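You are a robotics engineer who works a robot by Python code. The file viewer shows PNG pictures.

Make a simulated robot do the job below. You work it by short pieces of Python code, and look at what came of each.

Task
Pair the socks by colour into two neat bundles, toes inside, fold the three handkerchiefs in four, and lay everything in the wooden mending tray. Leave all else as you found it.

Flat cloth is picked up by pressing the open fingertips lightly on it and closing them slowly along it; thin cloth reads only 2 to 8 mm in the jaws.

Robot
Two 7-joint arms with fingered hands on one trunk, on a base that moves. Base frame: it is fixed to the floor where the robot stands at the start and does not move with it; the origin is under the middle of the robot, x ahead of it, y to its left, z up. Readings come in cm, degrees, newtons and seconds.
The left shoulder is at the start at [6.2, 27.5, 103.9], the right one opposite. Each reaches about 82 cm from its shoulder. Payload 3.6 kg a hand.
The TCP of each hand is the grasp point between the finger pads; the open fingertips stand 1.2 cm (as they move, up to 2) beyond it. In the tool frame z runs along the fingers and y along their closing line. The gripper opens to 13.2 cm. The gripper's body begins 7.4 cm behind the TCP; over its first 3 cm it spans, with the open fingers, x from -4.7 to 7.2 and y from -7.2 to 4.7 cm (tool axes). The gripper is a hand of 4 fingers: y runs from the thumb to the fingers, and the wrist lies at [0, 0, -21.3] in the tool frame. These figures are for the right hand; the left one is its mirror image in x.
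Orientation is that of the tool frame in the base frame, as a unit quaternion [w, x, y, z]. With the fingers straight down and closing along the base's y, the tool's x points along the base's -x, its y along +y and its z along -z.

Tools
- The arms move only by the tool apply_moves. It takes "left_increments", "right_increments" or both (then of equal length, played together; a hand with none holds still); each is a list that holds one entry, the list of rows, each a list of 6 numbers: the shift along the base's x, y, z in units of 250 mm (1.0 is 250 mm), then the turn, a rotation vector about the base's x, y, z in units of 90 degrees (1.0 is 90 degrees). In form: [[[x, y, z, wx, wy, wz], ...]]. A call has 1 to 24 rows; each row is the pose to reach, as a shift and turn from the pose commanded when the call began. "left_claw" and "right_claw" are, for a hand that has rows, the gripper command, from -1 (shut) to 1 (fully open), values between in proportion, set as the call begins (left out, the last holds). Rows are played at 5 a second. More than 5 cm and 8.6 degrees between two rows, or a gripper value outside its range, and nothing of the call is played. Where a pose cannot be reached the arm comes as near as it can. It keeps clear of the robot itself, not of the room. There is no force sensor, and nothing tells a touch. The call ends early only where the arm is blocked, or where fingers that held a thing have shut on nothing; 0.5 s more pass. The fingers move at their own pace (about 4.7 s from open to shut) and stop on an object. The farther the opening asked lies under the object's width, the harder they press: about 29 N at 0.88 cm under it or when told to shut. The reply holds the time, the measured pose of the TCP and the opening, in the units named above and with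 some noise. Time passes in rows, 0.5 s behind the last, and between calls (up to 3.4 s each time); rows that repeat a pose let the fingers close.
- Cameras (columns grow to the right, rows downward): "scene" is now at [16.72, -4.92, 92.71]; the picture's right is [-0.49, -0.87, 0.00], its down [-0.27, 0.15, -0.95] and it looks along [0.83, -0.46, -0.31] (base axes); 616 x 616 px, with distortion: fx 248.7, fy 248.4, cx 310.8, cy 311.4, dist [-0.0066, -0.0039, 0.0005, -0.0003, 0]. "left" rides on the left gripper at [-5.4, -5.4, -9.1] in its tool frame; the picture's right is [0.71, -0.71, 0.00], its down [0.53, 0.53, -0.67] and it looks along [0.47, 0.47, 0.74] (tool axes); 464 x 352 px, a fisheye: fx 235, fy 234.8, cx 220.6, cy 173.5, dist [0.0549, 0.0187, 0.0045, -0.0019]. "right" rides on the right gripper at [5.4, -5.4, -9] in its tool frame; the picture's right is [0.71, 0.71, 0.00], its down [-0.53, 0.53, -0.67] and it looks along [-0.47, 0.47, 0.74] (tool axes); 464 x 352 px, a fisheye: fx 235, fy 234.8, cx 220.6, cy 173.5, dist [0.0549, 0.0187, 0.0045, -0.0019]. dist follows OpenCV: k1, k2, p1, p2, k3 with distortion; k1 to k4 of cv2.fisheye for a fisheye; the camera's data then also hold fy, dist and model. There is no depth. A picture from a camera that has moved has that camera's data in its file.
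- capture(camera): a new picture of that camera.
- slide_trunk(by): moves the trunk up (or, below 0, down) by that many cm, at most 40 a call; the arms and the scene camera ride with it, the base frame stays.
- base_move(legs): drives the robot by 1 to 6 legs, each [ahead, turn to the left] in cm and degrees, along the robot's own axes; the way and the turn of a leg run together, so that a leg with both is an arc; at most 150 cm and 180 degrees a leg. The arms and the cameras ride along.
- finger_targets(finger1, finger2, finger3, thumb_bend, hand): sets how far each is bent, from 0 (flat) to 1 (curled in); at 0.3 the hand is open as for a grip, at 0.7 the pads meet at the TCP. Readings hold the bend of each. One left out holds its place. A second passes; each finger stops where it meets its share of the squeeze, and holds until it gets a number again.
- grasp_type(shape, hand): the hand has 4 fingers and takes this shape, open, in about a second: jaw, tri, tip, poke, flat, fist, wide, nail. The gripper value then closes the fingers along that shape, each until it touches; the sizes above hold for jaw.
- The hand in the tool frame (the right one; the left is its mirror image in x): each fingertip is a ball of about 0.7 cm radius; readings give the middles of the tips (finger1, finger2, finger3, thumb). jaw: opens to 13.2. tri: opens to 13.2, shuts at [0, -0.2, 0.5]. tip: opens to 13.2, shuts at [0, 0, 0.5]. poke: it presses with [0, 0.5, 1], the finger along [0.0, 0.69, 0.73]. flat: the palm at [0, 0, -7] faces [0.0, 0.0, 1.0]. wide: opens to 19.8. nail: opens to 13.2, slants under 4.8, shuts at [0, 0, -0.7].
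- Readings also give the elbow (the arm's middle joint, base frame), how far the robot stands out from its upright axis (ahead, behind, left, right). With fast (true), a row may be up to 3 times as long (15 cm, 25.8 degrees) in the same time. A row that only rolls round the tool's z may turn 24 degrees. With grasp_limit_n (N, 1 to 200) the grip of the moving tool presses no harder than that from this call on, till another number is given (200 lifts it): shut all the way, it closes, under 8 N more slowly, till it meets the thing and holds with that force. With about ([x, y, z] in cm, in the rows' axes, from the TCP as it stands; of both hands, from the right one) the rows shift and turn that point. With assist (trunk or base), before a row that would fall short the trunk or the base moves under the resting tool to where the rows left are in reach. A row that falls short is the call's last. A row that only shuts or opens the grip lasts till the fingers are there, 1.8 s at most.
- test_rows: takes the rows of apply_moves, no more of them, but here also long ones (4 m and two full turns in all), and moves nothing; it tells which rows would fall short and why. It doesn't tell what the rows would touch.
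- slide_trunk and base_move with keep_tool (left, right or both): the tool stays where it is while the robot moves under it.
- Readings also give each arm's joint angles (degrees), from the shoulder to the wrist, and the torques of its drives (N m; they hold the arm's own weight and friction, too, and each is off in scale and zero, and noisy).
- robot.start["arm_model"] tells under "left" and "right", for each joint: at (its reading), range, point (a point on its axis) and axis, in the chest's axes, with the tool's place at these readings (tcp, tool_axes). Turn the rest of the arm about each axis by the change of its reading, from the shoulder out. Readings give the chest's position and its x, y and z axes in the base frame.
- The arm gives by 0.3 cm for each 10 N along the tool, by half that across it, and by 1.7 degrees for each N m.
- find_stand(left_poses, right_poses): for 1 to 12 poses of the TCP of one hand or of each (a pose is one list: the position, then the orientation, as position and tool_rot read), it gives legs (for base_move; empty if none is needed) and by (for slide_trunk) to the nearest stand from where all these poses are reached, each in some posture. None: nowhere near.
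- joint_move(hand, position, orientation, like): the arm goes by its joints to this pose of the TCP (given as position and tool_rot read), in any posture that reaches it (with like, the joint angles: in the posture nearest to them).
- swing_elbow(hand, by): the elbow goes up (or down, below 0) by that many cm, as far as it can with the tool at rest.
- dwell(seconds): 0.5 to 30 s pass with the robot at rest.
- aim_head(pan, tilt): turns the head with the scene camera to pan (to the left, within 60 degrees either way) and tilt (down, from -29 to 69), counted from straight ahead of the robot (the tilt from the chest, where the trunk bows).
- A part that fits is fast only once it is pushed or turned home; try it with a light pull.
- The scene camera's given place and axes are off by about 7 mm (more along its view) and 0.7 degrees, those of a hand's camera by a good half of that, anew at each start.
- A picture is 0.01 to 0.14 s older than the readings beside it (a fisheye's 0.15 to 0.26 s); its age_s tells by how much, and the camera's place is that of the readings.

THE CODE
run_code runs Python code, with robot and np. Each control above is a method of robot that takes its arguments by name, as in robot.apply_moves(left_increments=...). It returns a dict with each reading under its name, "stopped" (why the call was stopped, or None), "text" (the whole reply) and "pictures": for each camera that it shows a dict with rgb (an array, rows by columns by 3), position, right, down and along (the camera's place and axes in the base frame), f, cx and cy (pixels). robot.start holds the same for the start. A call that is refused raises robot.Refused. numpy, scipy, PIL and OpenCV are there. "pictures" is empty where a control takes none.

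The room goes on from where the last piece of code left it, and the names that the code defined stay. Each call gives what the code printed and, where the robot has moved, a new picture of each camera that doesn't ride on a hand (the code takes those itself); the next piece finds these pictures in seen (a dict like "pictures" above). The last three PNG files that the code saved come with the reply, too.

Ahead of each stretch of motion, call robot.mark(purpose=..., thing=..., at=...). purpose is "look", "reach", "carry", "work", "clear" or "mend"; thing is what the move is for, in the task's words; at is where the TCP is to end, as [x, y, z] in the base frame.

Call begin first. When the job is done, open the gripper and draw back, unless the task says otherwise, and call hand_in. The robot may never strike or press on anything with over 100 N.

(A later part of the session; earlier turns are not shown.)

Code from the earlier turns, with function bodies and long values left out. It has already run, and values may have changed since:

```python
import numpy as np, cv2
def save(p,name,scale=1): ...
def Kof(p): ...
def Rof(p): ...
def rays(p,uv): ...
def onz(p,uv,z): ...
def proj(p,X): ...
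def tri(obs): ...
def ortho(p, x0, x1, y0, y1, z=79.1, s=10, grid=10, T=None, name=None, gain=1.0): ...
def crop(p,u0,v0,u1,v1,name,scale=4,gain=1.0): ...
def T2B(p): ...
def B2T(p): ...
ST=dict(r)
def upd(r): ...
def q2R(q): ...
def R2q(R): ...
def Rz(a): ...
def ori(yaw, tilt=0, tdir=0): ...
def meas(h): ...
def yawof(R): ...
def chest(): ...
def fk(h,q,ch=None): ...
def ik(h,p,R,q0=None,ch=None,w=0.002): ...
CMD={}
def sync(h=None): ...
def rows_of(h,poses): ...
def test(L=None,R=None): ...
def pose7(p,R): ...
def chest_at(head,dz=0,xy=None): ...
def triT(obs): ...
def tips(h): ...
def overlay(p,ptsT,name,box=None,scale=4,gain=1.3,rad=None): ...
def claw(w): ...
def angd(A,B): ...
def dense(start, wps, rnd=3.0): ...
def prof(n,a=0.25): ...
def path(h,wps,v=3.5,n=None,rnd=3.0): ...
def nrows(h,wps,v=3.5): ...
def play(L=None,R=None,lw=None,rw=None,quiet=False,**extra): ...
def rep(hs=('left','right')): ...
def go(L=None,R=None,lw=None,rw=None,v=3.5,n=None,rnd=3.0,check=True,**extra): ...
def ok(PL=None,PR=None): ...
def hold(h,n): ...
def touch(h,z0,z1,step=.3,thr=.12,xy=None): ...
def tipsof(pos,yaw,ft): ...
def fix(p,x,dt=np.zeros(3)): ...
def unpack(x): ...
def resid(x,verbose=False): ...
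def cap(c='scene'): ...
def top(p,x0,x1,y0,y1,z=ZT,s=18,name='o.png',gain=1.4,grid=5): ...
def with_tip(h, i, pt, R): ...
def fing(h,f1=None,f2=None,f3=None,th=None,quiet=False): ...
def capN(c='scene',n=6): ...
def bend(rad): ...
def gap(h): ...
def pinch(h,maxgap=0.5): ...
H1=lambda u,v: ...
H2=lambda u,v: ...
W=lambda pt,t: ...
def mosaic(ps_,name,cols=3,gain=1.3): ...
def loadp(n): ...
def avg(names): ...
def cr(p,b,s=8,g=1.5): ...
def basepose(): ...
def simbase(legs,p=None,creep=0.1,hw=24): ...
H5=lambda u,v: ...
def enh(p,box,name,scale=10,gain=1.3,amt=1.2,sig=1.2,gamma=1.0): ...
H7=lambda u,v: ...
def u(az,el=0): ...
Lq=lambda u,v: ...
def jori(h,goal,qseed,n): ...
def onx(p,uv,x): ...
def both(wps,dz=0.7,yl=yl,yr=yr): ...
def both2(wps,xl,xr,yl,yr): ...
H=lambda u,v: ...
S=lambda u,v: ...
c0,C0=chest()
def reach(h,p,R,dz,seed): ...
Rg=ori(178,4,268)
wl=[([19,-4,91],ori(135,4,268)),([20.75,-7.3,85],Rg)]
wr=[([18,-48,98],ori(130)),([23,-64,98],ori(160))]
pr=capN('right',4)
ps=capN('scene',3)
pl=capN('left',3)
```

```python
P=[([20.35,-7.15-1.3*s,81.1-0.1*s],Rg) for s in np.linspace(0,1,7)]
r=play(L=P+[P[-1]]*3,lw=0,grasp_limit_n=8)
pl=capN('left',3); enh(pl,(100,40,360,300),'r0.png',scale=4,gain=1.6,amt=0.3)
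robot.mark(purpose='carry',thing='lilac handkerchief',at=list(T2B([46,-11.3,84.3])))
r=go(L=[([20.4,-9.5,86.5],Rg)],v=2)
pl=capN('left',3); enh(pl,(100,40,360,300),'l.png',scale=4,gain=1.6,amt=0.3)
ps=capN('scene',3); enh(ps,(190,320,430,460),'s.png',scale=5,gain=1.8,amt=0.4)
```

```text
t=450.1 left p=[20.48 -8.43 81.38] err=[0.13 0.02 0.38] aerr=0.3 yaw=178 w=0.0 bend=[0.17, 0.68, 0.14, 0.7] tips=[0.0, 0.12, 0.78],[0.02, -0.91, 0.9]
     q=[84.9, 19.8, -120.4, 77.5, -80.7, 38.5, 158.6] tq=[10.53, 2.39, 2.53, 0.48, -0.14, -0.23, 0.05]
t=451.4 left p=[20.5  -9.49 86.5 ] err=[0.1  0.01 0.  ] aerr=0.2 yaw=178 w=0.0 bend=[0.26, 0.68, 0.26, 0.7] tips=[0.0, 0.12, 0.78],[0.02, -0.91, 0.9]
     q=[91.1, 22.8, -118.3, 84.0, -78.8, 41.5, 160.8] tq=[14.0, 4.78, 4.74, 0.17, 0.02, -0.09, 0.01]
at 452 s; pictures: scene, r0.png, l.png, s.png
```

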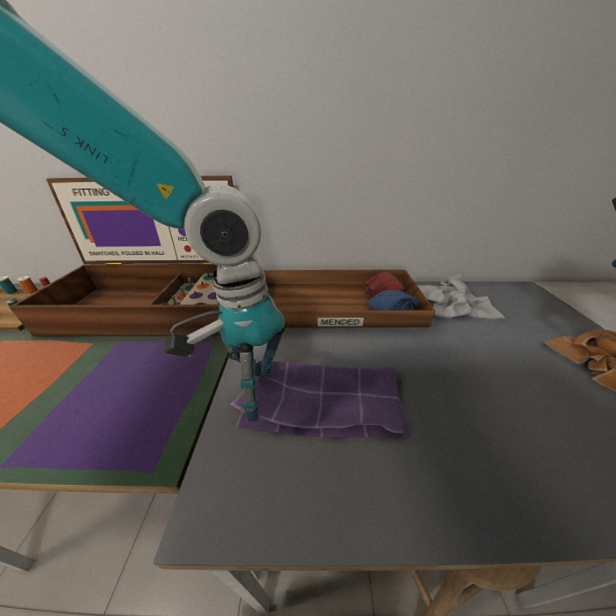

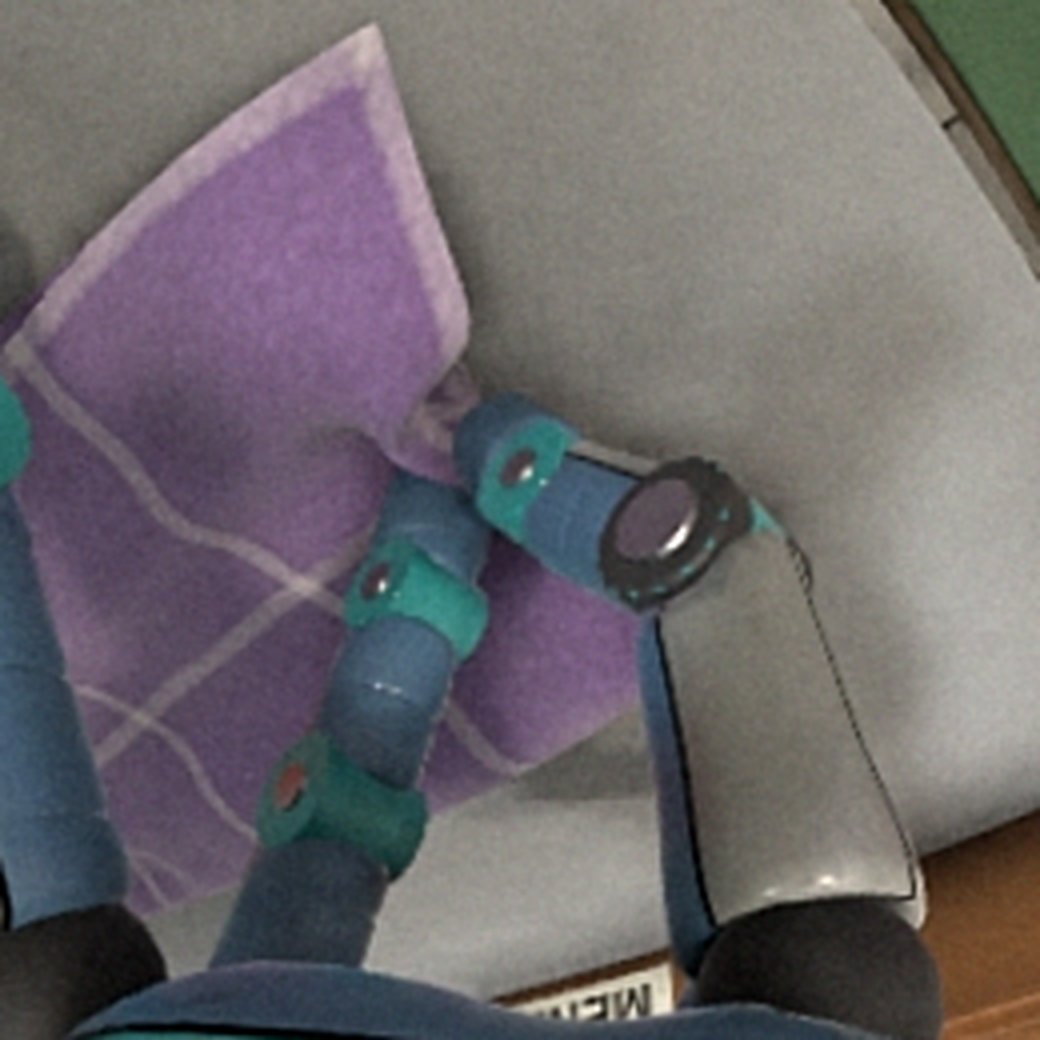

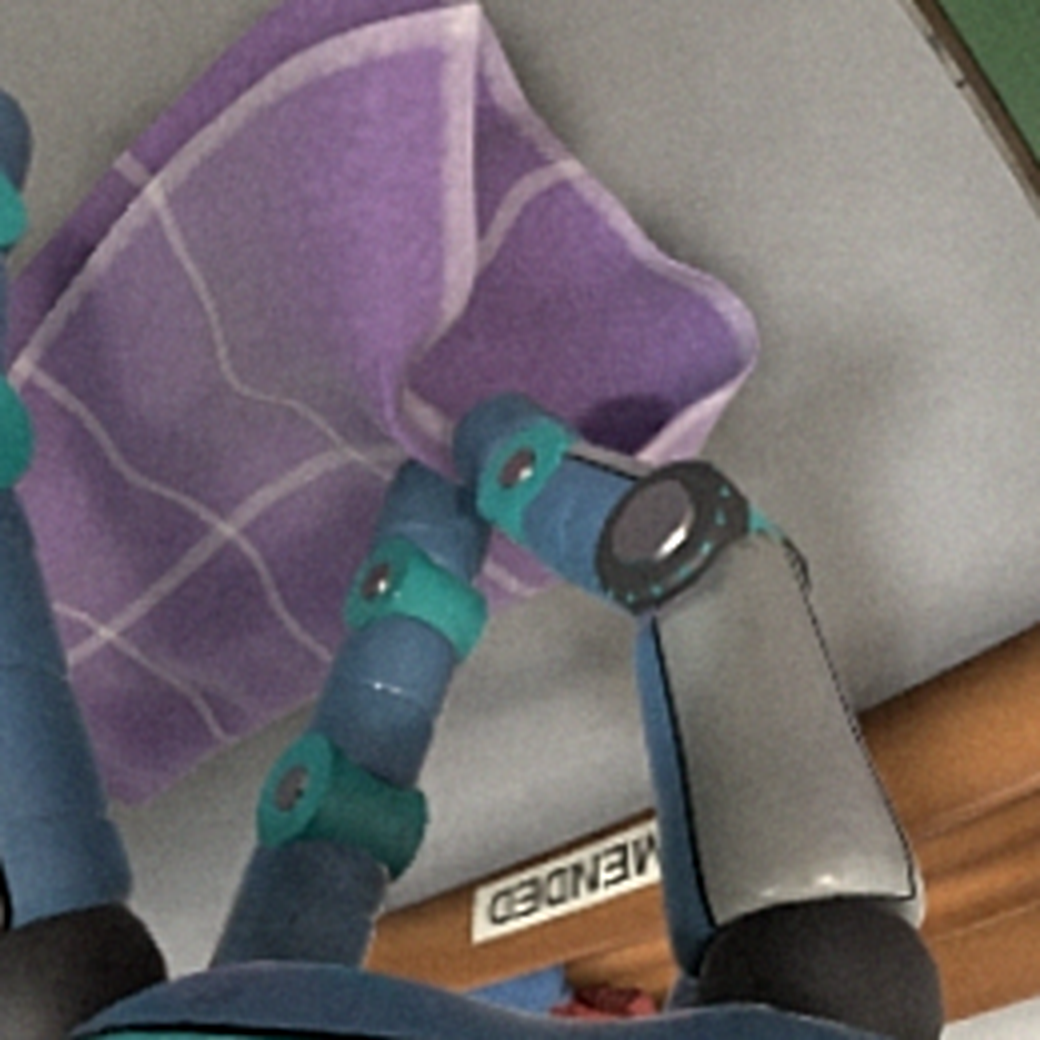

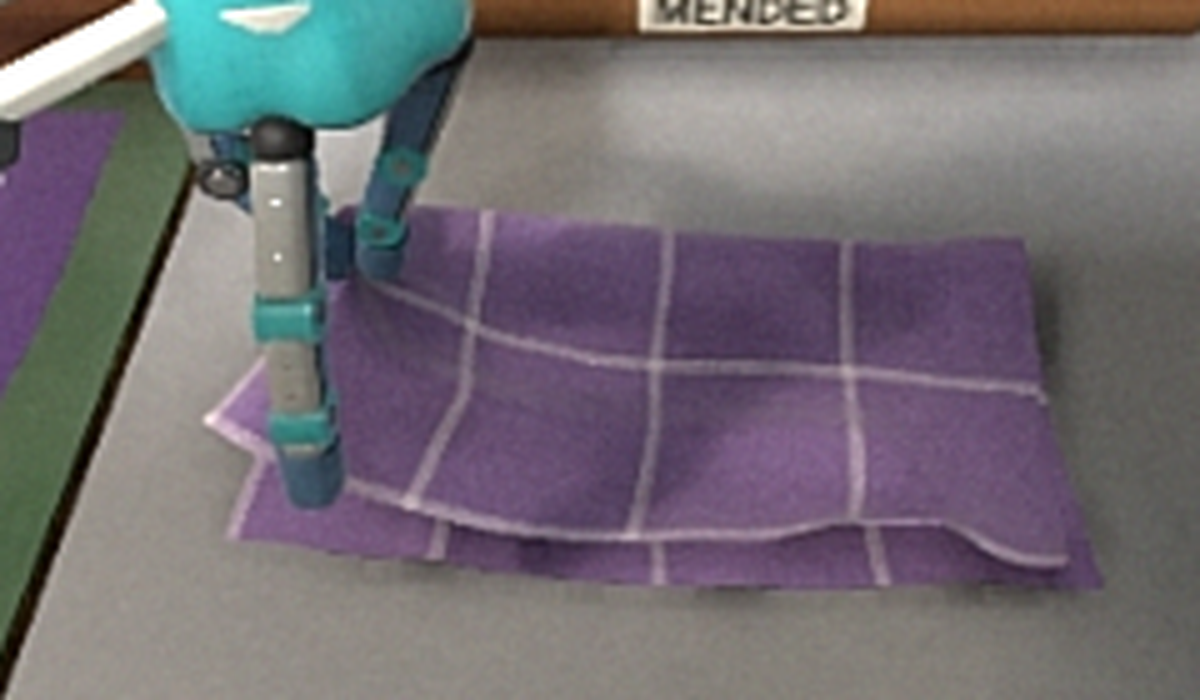

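```python
robot.mark(purpose='mend',thing='lilac handkerchief',at=list(T2B([20.35,-8.5,81.2])))
Rg=ori(178,1,268)
r=go(L=[([20.25,-8.0,84.0],Rg),([20.2,-7.4,82.3],Rg)],v=1.8)
P=[([20.2+0.15*s,-7.4-0.9*s,82.3+0.3*s],Rg) for s in np.linspace(0,1,11)]
r=play(L=P,lw=6.6)
pl=capN('left',3); enh(pl,(80,20,380,320),'l.png',scale=3,gain=1.6,amt=0.3)
top(pl,10,32,-18,2,z=80.3,s=40,name='o.png',gain=1.5,grid=2); print(tips('left'))
ps=capN('scene',3); enh(ps,(190,320,430,460),'s.png',scale=5,gain=1.8,amt=0.4)
```

```text
t=452.9 left p=[20.33 -7.43 82.29] err=[ 0.13 -0.03 -0.01] aerr=0.3 yaw=178 w=0.0 bend=[0.27, 0.68, 0.28, 0.7] tips=[0.0, 0.12, 0.78],[0.02, -0.91, 0.9]
     q=[86.8, 20.2, -121.2, 79.2, -80.7, 41.1, 160.1] tq=[13.48, 3.42, 3.74, -0.1, -0.12, -0.28, 0.08]
t=456.1 left p=[20.45 -8.3  82.57] err=[ 0.1  -0.   -0.03] aerr=0.4 yaw=178 w=6.64 bend=[0.05, 0.5, 0.05, 0.5] tips=[0.02, 4.04, 0.51],[0.02, -3.98, 0.56]
     q=[87.1, 19.1, -120.5, 78.2, -80.0, 42.0, 160.0] tq=[14.1, 3.7, 3.79, -0.09, 0.02, -0.09, -0.01]
[[ 10.81  -7.98  83.56]
 [ 20.33 -12.35  82.12]
 [ 30.06  -8.58  83.38]
 [ 20.61  -4.33  81.95]]
at 456 s; pictures: scene, l.png, o.png, s.png
```

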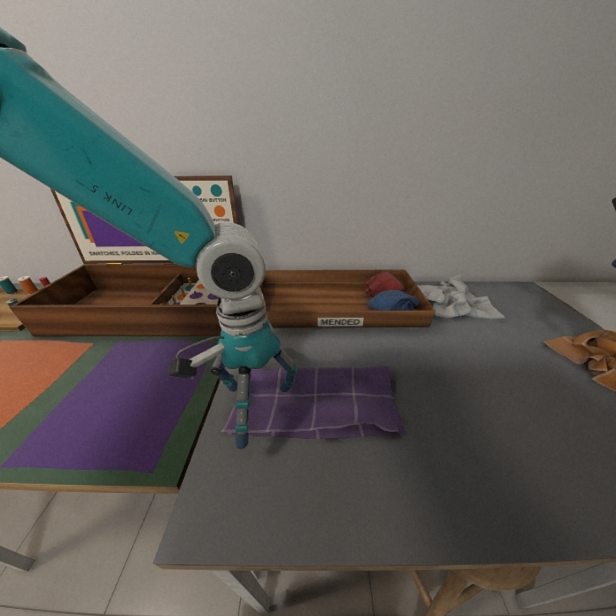

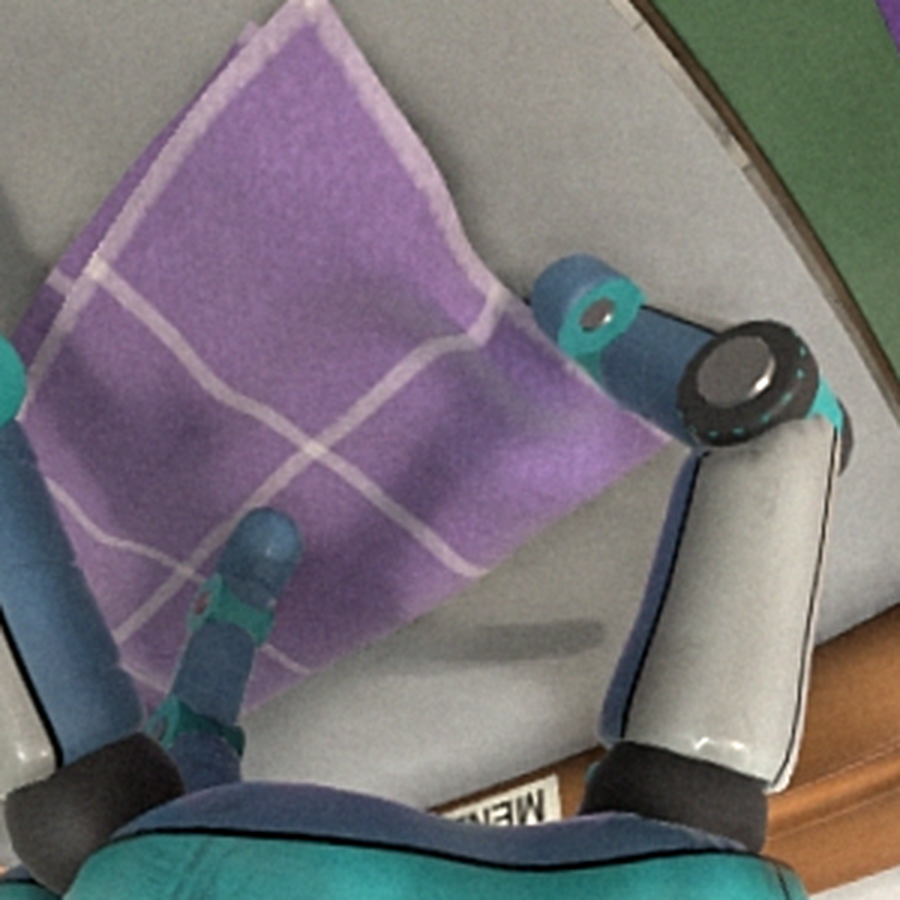

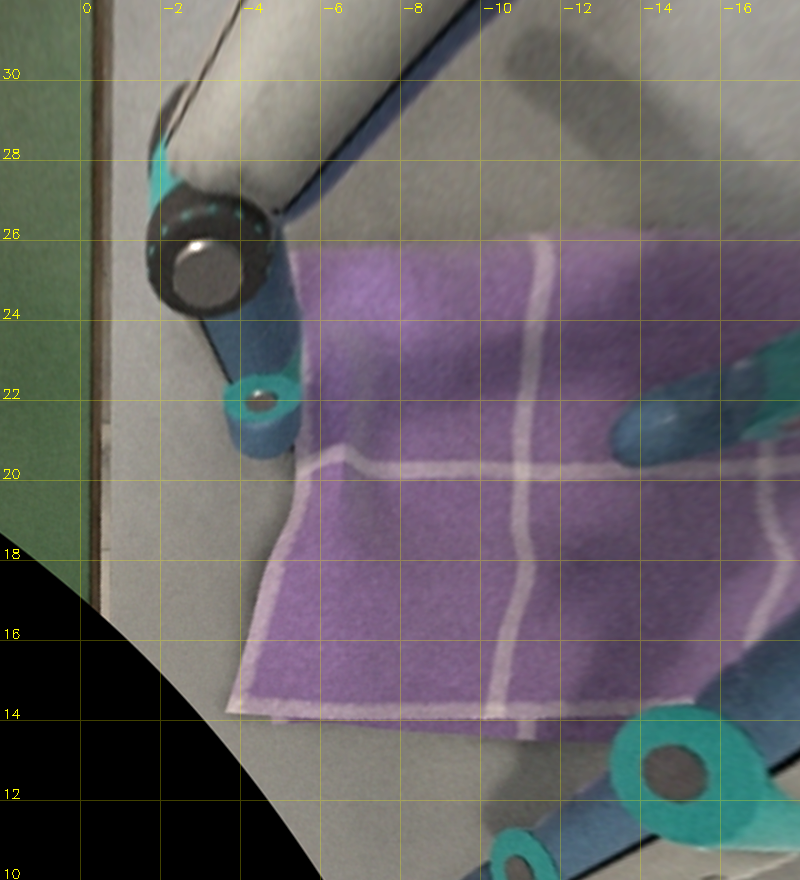

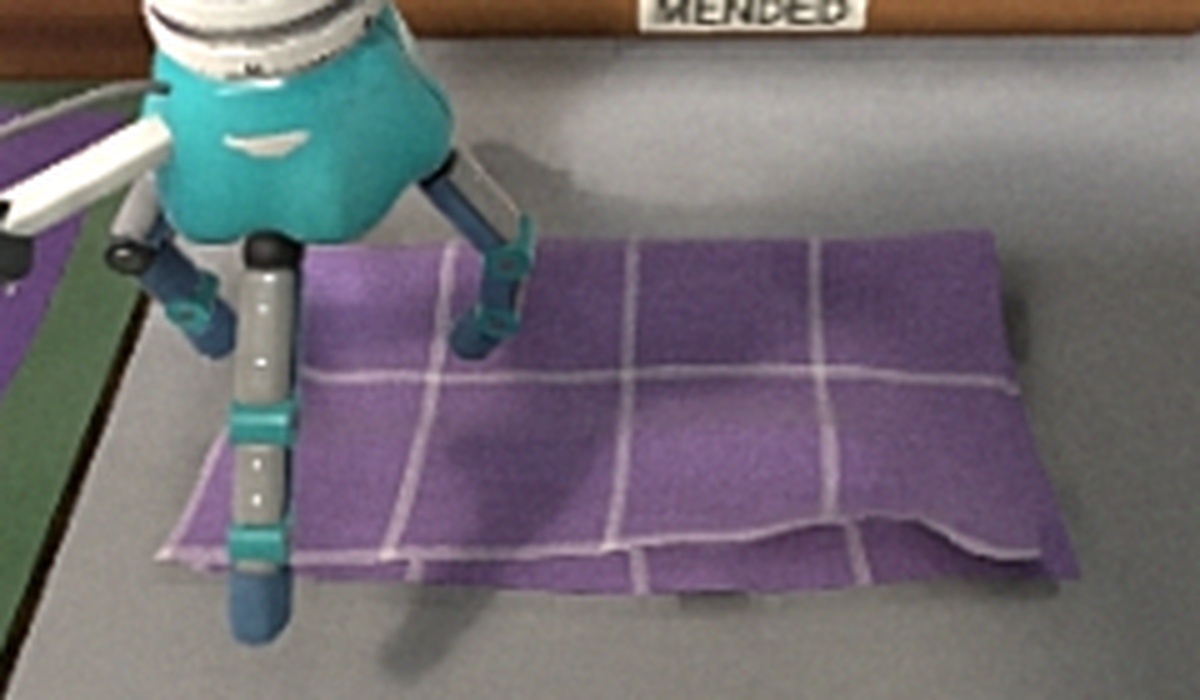

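```python
Rg=ori(178,2.3,268)
r=go(L=[([20.0,-8.1,81.0],Rg)],v=1.2); print(tips('left'))
P=[([20.0,-8.1-2.7*s,80.95],Rg) for s in np.linspace(0,1,12)]
r=play(L=P+[P[-1]]*3,lw=0,grasp_limit_n=8)
pl=capN('left',3); enh(pl,(100,40,360,300),'r0.png',scale=4,gain=1.6,amt=0.3)
r=go(L=[([20.0,-11.3,85.5],Rg)],v=2)
pl=capN('left',3); enh(pl,(100,40,360,300),'l.png',scale=4,gain=1.6,amt=0.3)
ps=capN('scene',3); enh(ps,(190,320,430,460),'s.png',scale=5,gain=1.8,amt=0.4)
```

```text
t=456.9 left p=[20.14 -8.14 81.16] err=[ 0.14 -0.04  0.16] aerr=0.3 yaw=178 w=6.72 bend=[0.05, 0.5, 0.05, 0.5] tips=[0.02, 4.04, 0.51],[0.02, -3.98, 0.56]
     q=[85.1, 19.0, -120.9, 77.2, -81.0, 40.1, 159.6] tq=[11.21, 2.74, 2.57, -0.29, -0.15, -0.41, 0.02]
[[ 10.5   -7.81  82.12]
 [ 20.03 -12.19  80.8 ]
 [ 29.75  -8.37  82.  ]
 [ 20.29  -4.18  80.45]]
t=463.1 left p=[ 20.27 -10.76  81.36] err=[0.27 0.04 0.41] aerr=0.1 yaw=178 w=0.0 bend=[0.27, 0.71, 0.27, 0.67] tips=[0.04, -0.08, 0.71],[-0.02, -1.4, 0.71]
     q=[85.1, 15.5, -119.5, 74.1, -80.1, 41.6, 160.0] tq=[9.43, 1.59, 2.89, 0.94, 0.08, -0.56, 0.01]
t=464.1 left p=[ 20.17 -11.29  85.54] err=[0.17 0.01 0.04] aerr=0.2 yaw=178 w=0.0 bend=[0.27, 0.71, 0.27, 0.67] tips=[0.04, -0.08, 0.71],[-0.02, -1.4, 0.71]
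     q=[90.4, 18.5, -117.9, 80.4, -78.8, 43.6, 162.1] tq=[13.07, 4.29, 4.74, -0.02, 0.08, -0.05, -0.05]
at 465 s; pictures: scene, r0.png, l.png, s.png
```

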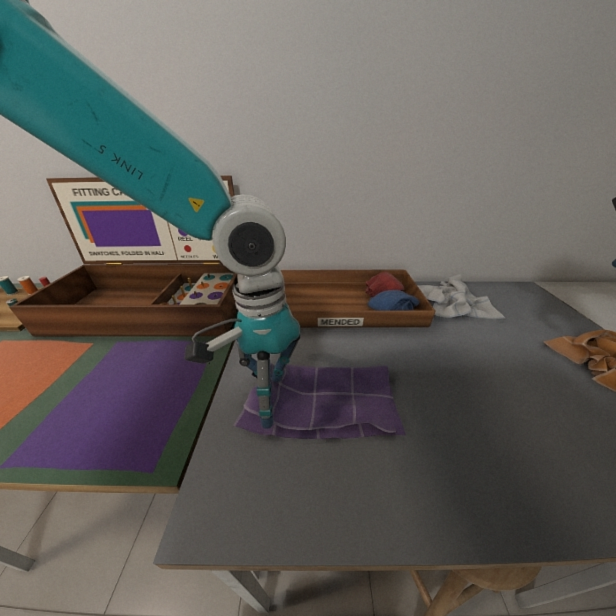

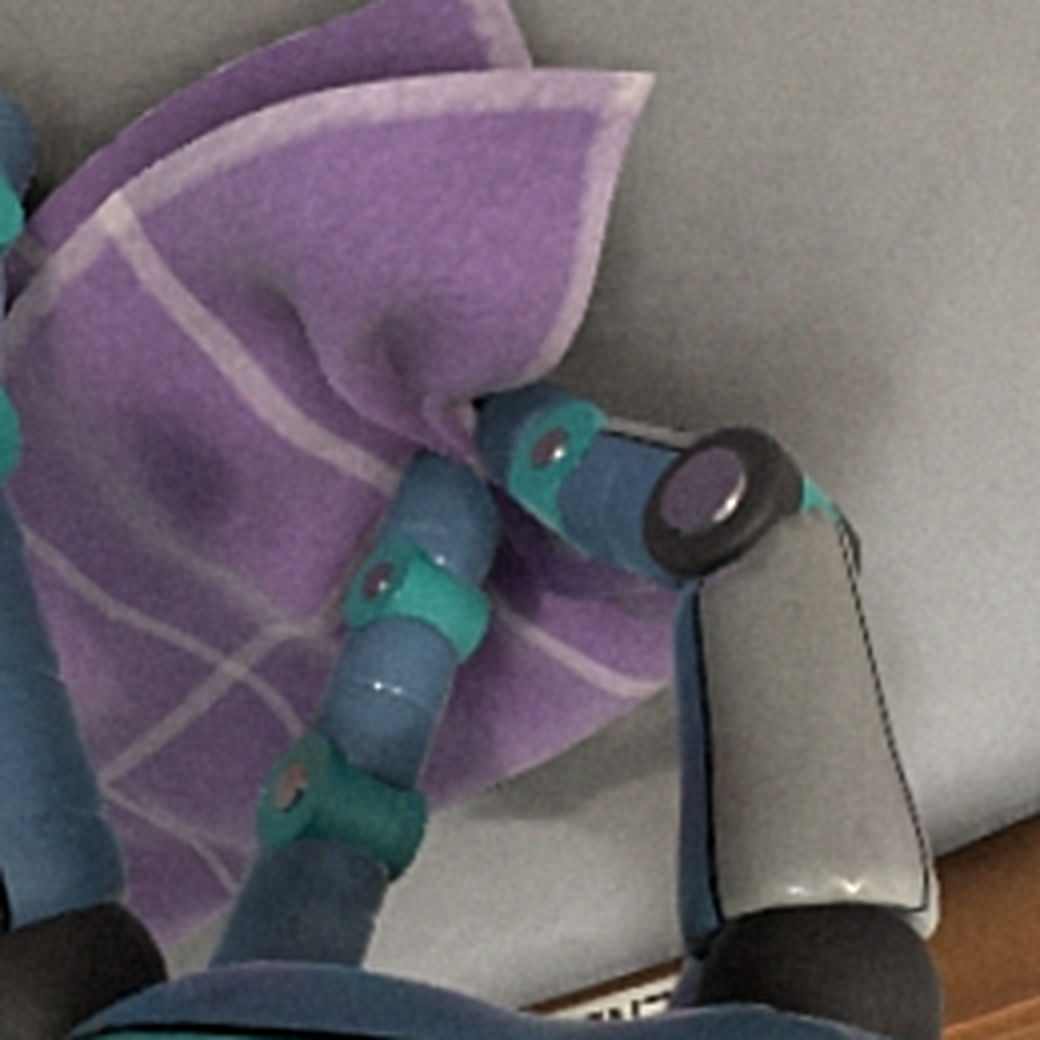

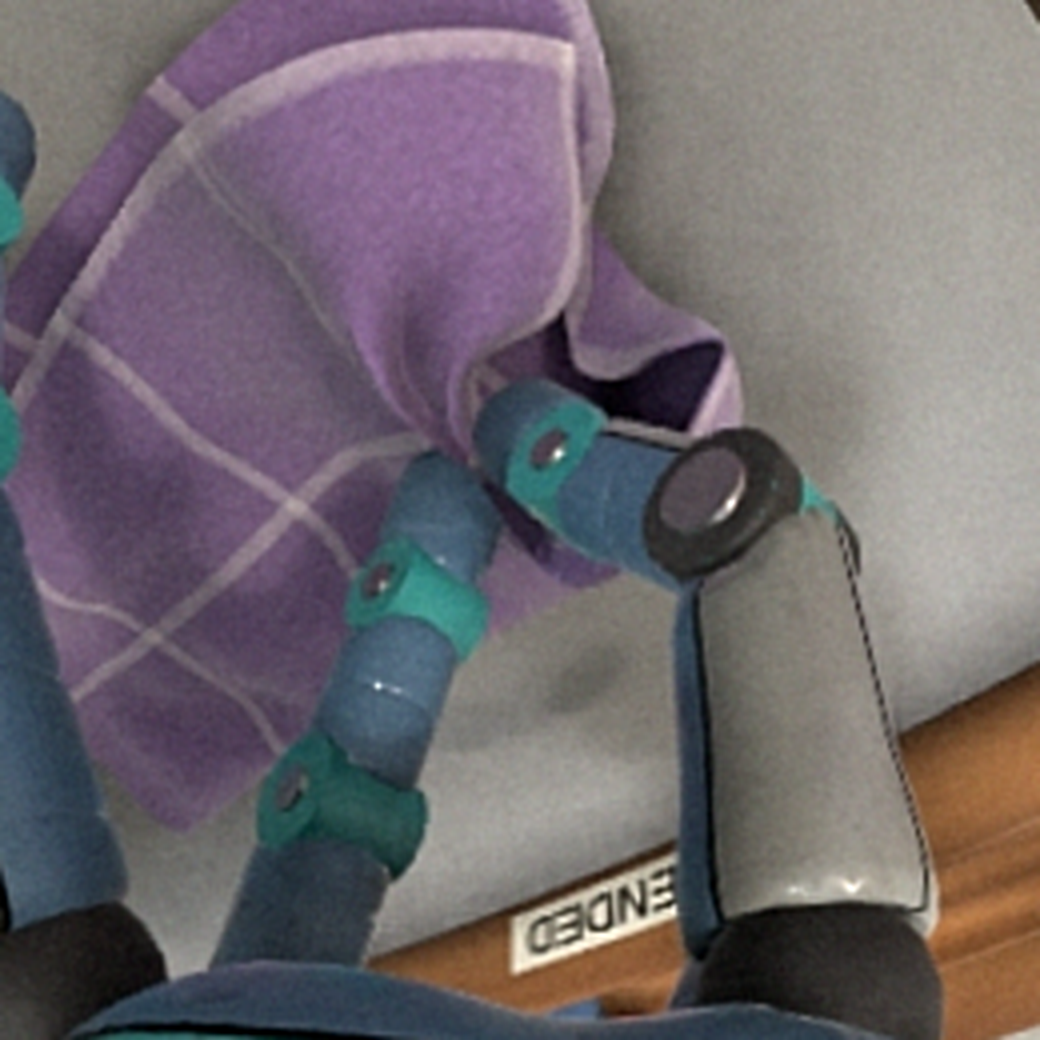

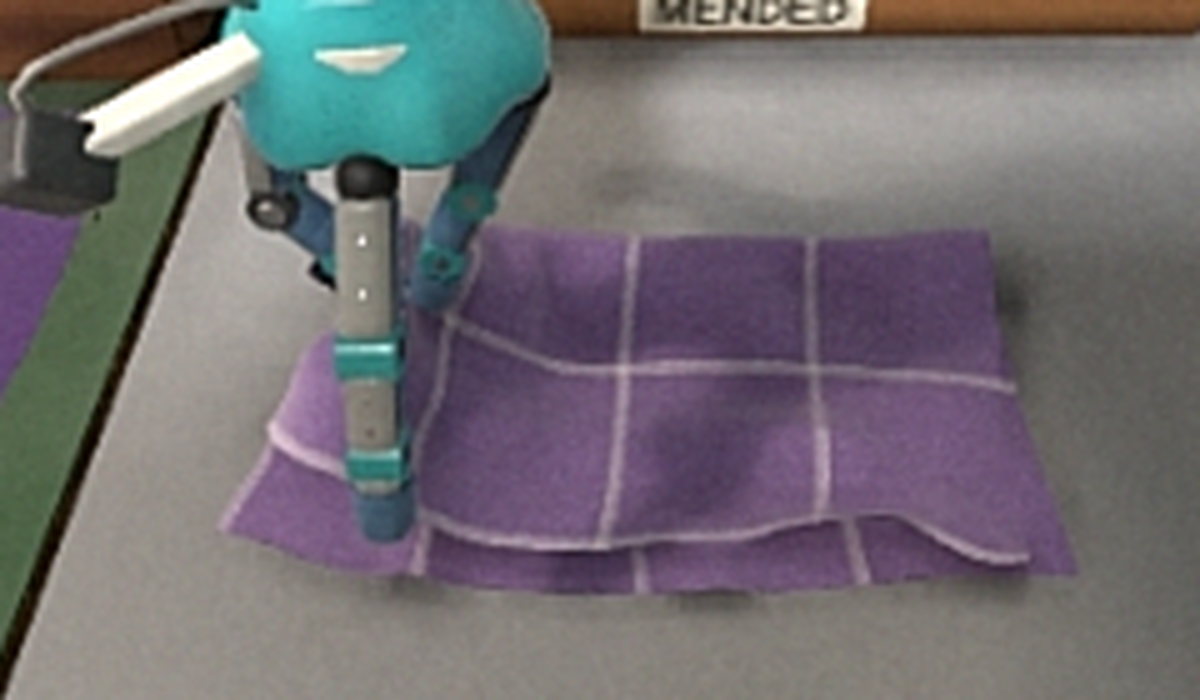

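```python
import inspect
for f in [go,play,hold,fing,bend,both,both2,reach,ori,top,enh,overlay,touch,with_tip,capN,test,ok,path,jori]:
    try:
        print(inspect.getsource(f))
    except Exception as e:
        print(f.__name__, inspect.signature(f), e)
ps=capN('scene',3); pl=capN('left',3)
enh(ps,(100,200,500,600),'s.png',2.5,1.0,0.8)
enh(pl,(0,0,464,352),'l.png',2.2,1.0,0.8)
print(CMD)
```

```text
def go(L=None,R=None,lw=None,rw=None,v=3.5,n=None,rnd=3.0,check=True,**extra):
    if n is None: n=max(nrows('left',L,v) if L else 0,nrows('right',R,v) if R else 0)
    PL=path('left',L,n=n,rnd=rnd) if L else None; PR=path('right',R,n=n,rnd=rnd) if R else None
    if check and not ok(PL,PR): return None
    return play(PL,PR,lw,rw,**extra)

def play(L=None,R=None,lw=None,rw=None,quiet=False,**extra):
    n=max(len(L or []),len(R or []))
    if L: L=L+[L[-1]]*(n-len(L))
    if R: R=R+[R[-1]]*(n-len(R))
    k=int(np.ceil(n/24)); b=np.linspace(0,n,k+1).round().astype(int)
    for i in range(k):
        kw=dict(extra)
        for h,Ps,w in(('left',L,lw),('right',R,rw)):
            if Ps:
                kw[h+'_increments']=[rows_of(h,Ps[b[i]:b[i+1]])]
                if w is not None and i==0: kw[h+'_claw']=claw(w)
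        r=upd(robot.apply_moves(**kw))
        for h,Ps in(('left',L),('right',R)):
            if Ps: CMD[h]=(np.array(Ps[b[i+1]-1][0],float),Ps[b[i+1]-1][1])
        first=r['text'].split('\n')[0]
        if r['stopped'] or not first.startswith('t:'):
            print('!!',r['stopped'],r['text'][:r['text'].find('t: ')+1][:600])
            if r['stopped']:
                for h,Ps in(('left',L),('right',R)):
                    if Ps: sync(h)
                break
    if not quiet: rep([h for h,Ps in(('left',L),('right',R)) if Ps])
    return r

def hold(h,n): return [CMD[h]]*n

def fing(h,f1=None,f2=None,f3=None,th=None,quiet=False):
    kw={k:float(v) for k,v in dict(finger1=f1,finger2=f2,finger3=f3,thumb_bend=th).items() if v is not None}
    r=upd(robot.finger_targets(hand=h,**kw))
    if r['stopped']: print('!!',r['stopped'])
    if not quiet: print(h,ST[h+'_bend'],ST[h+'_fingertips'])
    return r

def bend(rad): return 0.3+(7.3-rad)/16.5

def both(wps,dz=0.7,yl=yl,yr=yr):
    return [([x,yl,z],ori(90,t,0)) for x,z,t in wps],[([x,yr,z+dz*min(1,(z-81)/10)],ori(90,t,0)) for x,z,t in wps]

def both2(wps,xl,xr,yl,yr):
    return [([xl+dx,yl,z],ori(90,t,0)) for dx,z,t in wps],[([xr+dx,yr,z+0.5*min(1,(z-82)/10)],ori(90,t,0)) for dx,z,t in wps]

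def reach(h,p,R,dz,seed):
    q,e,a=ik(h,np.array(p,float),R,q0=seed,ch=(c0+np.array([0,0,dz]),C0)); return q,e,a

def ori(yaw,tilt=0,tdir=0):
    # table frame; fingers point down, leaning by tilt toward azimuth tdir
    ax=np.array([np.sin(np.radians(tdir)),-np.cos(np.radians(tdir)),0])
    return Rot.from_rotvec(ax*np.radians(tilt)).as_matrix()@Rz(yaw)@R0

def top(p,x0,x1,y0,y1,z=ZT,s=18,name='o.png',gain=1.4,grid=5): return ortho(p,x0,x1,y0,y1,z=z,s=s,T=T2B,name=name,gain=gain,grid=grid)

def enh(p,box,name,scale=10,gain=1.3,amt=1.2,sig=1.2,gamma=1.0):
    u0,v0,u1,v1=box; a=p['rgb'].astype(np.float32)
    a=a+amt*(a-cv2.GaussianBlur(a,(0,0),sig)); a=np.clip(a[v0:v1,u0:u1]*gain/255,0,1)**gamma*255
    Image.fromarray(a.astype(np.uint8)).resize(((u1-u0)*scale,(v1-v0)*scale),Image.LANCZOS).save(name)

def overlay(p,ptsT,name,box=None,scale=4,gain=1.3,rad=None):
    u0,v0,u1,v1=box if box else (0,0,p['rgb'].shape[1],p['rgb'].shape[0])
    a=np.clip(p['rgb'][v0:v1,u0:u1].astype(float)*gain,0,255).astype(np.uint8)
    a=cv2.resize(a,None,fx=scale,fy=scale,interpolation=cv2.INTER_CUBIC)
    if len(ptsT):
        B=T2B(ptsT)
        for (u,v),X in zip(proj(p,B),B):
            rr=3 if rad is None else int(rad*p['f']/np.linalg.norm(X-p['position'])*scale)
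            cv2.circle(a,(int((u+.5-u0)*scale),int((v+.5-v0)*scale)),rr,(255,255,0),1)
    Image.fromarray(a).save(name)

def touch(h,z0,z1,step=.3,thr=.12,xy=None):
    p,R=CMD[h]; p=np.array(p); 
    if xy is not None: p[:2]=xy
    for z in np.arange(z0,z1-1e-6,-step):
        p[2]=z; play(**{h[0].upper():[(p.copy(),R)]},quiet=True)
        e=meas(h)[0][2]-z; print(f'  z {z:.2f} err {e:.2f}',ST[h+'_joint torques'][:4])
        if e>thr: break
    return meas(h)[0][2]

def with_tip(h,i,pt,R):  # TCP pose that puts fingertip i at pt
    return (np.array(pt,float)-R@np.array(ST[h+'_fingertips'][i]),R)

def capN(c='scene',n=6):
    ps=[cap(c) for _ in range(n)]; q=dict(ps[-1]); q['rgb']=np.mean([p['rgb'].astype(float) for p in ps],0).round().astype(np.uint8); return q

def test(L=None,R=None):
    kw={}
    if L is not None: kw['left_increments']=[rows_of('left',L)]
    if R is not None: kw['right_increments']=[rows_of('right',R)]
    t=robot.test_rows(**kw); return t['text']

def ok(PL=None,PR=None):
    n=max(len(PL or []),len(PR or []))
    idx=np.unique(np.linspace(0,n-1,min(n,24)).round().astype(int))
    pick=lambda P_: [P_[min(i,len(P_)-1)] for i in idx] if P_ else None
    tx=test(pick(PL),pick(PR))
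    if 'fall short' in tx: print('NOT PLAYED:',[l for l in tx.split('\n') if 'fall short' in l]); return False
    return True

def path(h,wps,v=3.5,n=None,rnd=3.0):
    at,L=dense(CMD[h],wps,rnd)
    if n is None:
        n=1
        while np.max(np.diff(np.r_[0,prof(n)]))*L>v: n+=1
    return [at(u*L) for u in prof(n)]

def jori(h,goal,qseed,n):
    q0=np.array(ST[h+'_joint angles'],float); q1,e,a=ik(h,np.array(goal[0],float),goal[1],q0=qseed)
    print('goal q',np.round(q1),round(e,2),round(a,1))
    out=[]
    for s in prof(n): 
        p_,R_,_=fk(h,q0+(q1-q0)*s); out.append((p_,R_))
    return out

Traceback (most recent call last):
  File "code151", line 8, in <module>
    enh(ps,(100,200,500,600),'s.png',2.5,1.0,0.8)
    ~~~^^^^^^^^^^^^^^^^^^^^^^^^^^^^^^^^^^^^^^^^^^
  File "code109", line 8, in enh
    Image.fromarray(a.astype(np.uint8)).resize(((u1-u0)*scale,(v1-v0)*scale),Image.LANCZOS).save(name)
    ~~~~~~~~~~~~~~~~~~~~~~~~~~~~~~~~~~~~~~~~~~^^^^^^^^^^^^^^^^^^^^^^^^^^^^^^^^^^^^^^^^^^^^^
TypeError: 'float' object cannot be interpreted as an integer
at 465 s; pictures: none, as the robot has not moved
```

```python
enh(ps,(130,230,470,570),'s.png',3,1.1,0.8)
enh(pl,(0,0,464,352),'l.png',2,1.1,0.8)
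print(CMD['left'][0],CMD['right'][0]); print(ST['left_opening'] if 'left_opening' in ST else ST.keys())
```

```text
[ 20.  -11.3  85.5] [ 23. -64.  98.]
dict_keys(['stopped', 'text', 't', 'left_position', 'left_tool_rot', 'left_width', 'left_shape', 'left_bend', 'left_fingertips', 'left_joint angles', 'left_joint torques', 'left_elbow', 'right_position', 'right_tool_rot', 'right_width', 'right_shape', 'right_bend', 'right_fingertips', 'right_joint angles', 'right_joint torques', 'right_elbow', 'trunk travel left (down, up)', 'robot x, y, heading', 'stands out', 'chest position', 'chest axes', 'head pan, tilt', 'pictures', "right joints allow a turn about the tool's z of", "left joints allow a turn about the tool's z of", 'stopped in row 12 (right hand)', 'stopped in row 9 (right hand)', 'stopped in leg 1', 'stopped in leg 2'])
at 465 s; pictures: s.png, l.png
```

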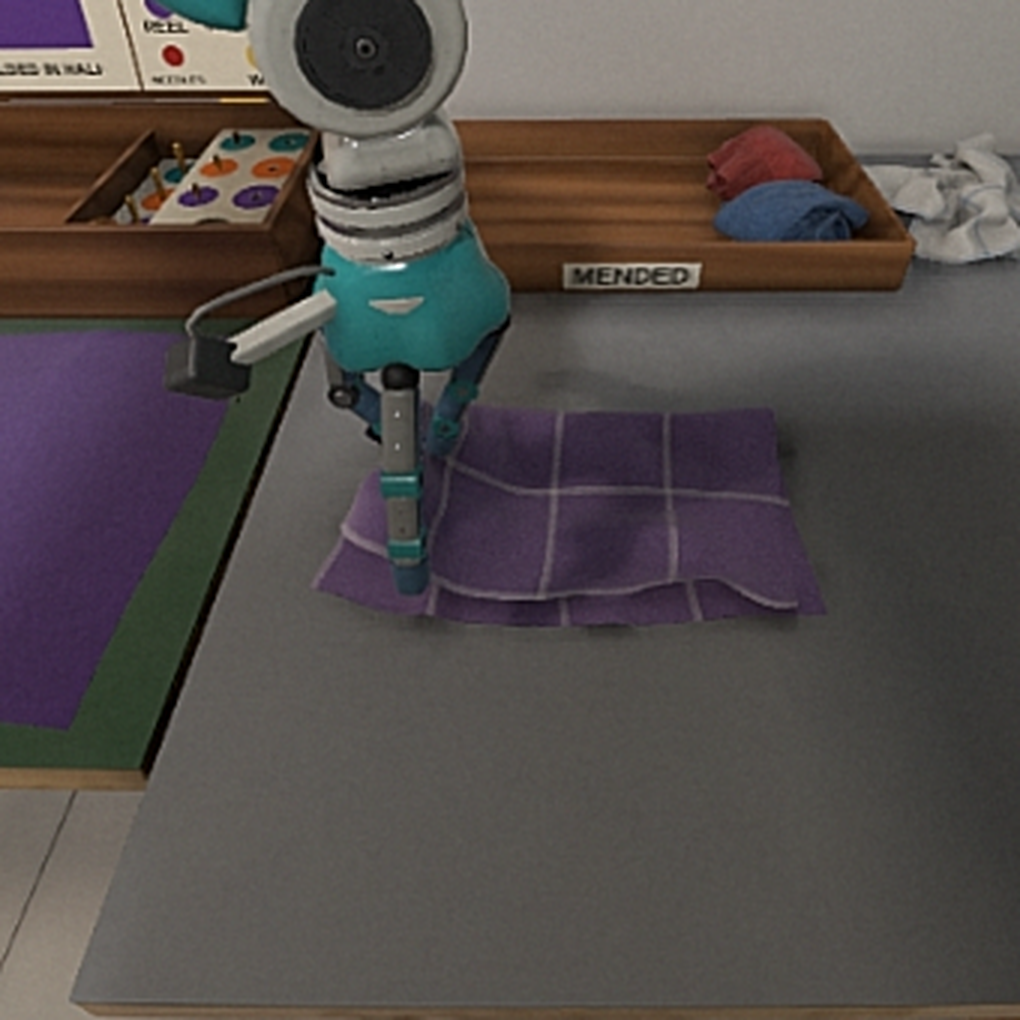

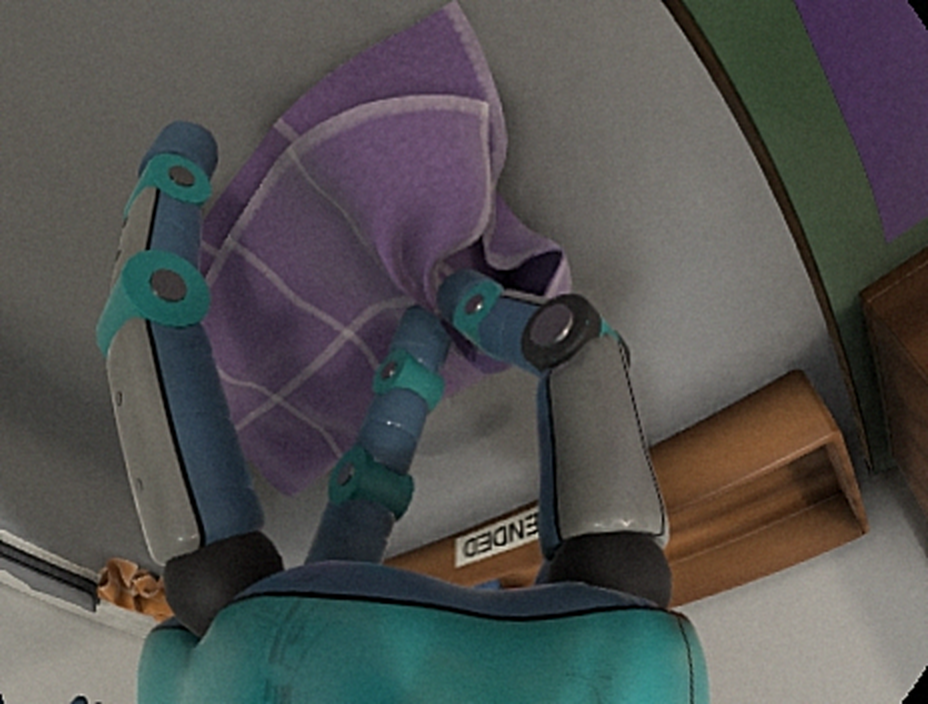

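```python
robot.mark(purpose='carry',thing='lilac handkerchief',at=list(T2B([20,-14,91])))
go(L=[([20,-13.5,91],ori(178,0,0))],v=1.5)
ps=capN('scene',3); pl=capN('left',3)
enh(ps,(170,230,470,530),'s.png',3,1.1,0.8)
enh(pl,(0,0,464,352),'l.png',2,1.1,0.8)
```

```text
t=466.0 left p=[ 20.04 -13.5   90.97] err=[ 0.04 -0.   -0.03] aerr=0.5 yaw=178 w=0.0 bend=[0.27, 0.71, 0.27, 0.67] tips=[0.04, -0.08, 0.71],[-0.02, -1.4, 0.71]
     q=[96.8, 18.3, -114.5, 82.7, -74.6, 50.0, 163.4] tq=[13.0, 4.39, 4.81, -0.66, 0.06, -0.07, 0.0]
at 466 s; pictures: scene, s.png, l.png
```

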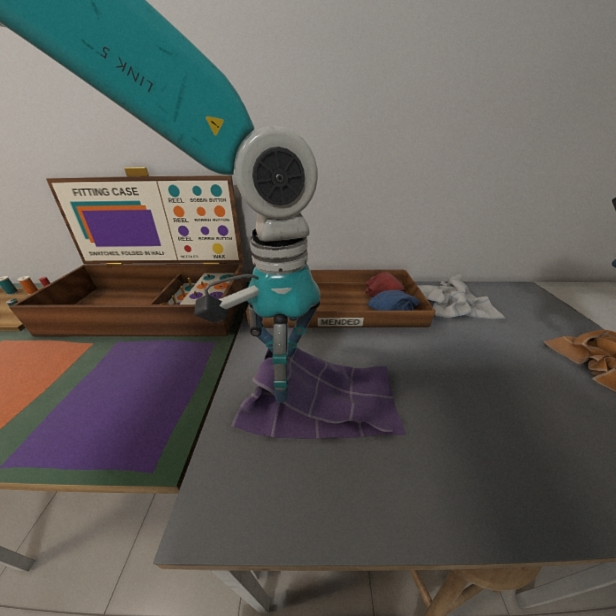

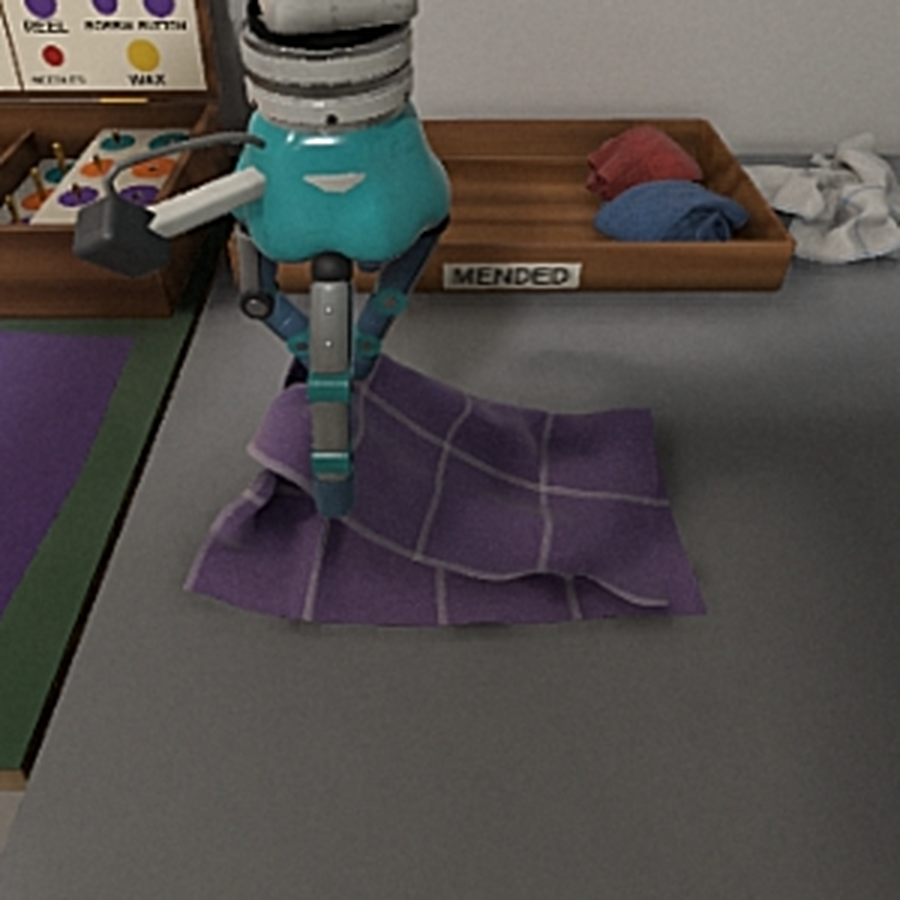

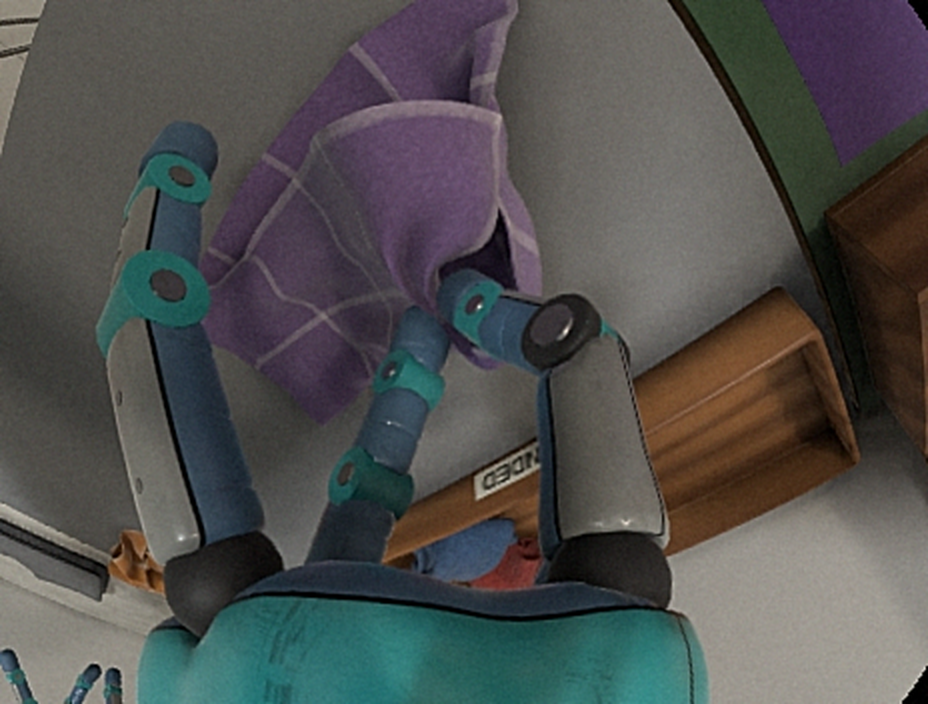

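```python
pl=capN('left',8); ps=capN('scene',8)
enh(pl,(160,70,310,210),'l.png',7,1.6,0.8)
enh(ps,(220,330,340,450),'s.png',8,1.6,0.8)
print(ST['left_fingertips'])
```

```text
[[-7.46, -0.01, 0.44], [0.04, -0.08, 0.71], [7.49, -0.04, 0.36], [-0.02, -1.4, 0.71]]
at 466 s; pictures: l.png, s.png
```

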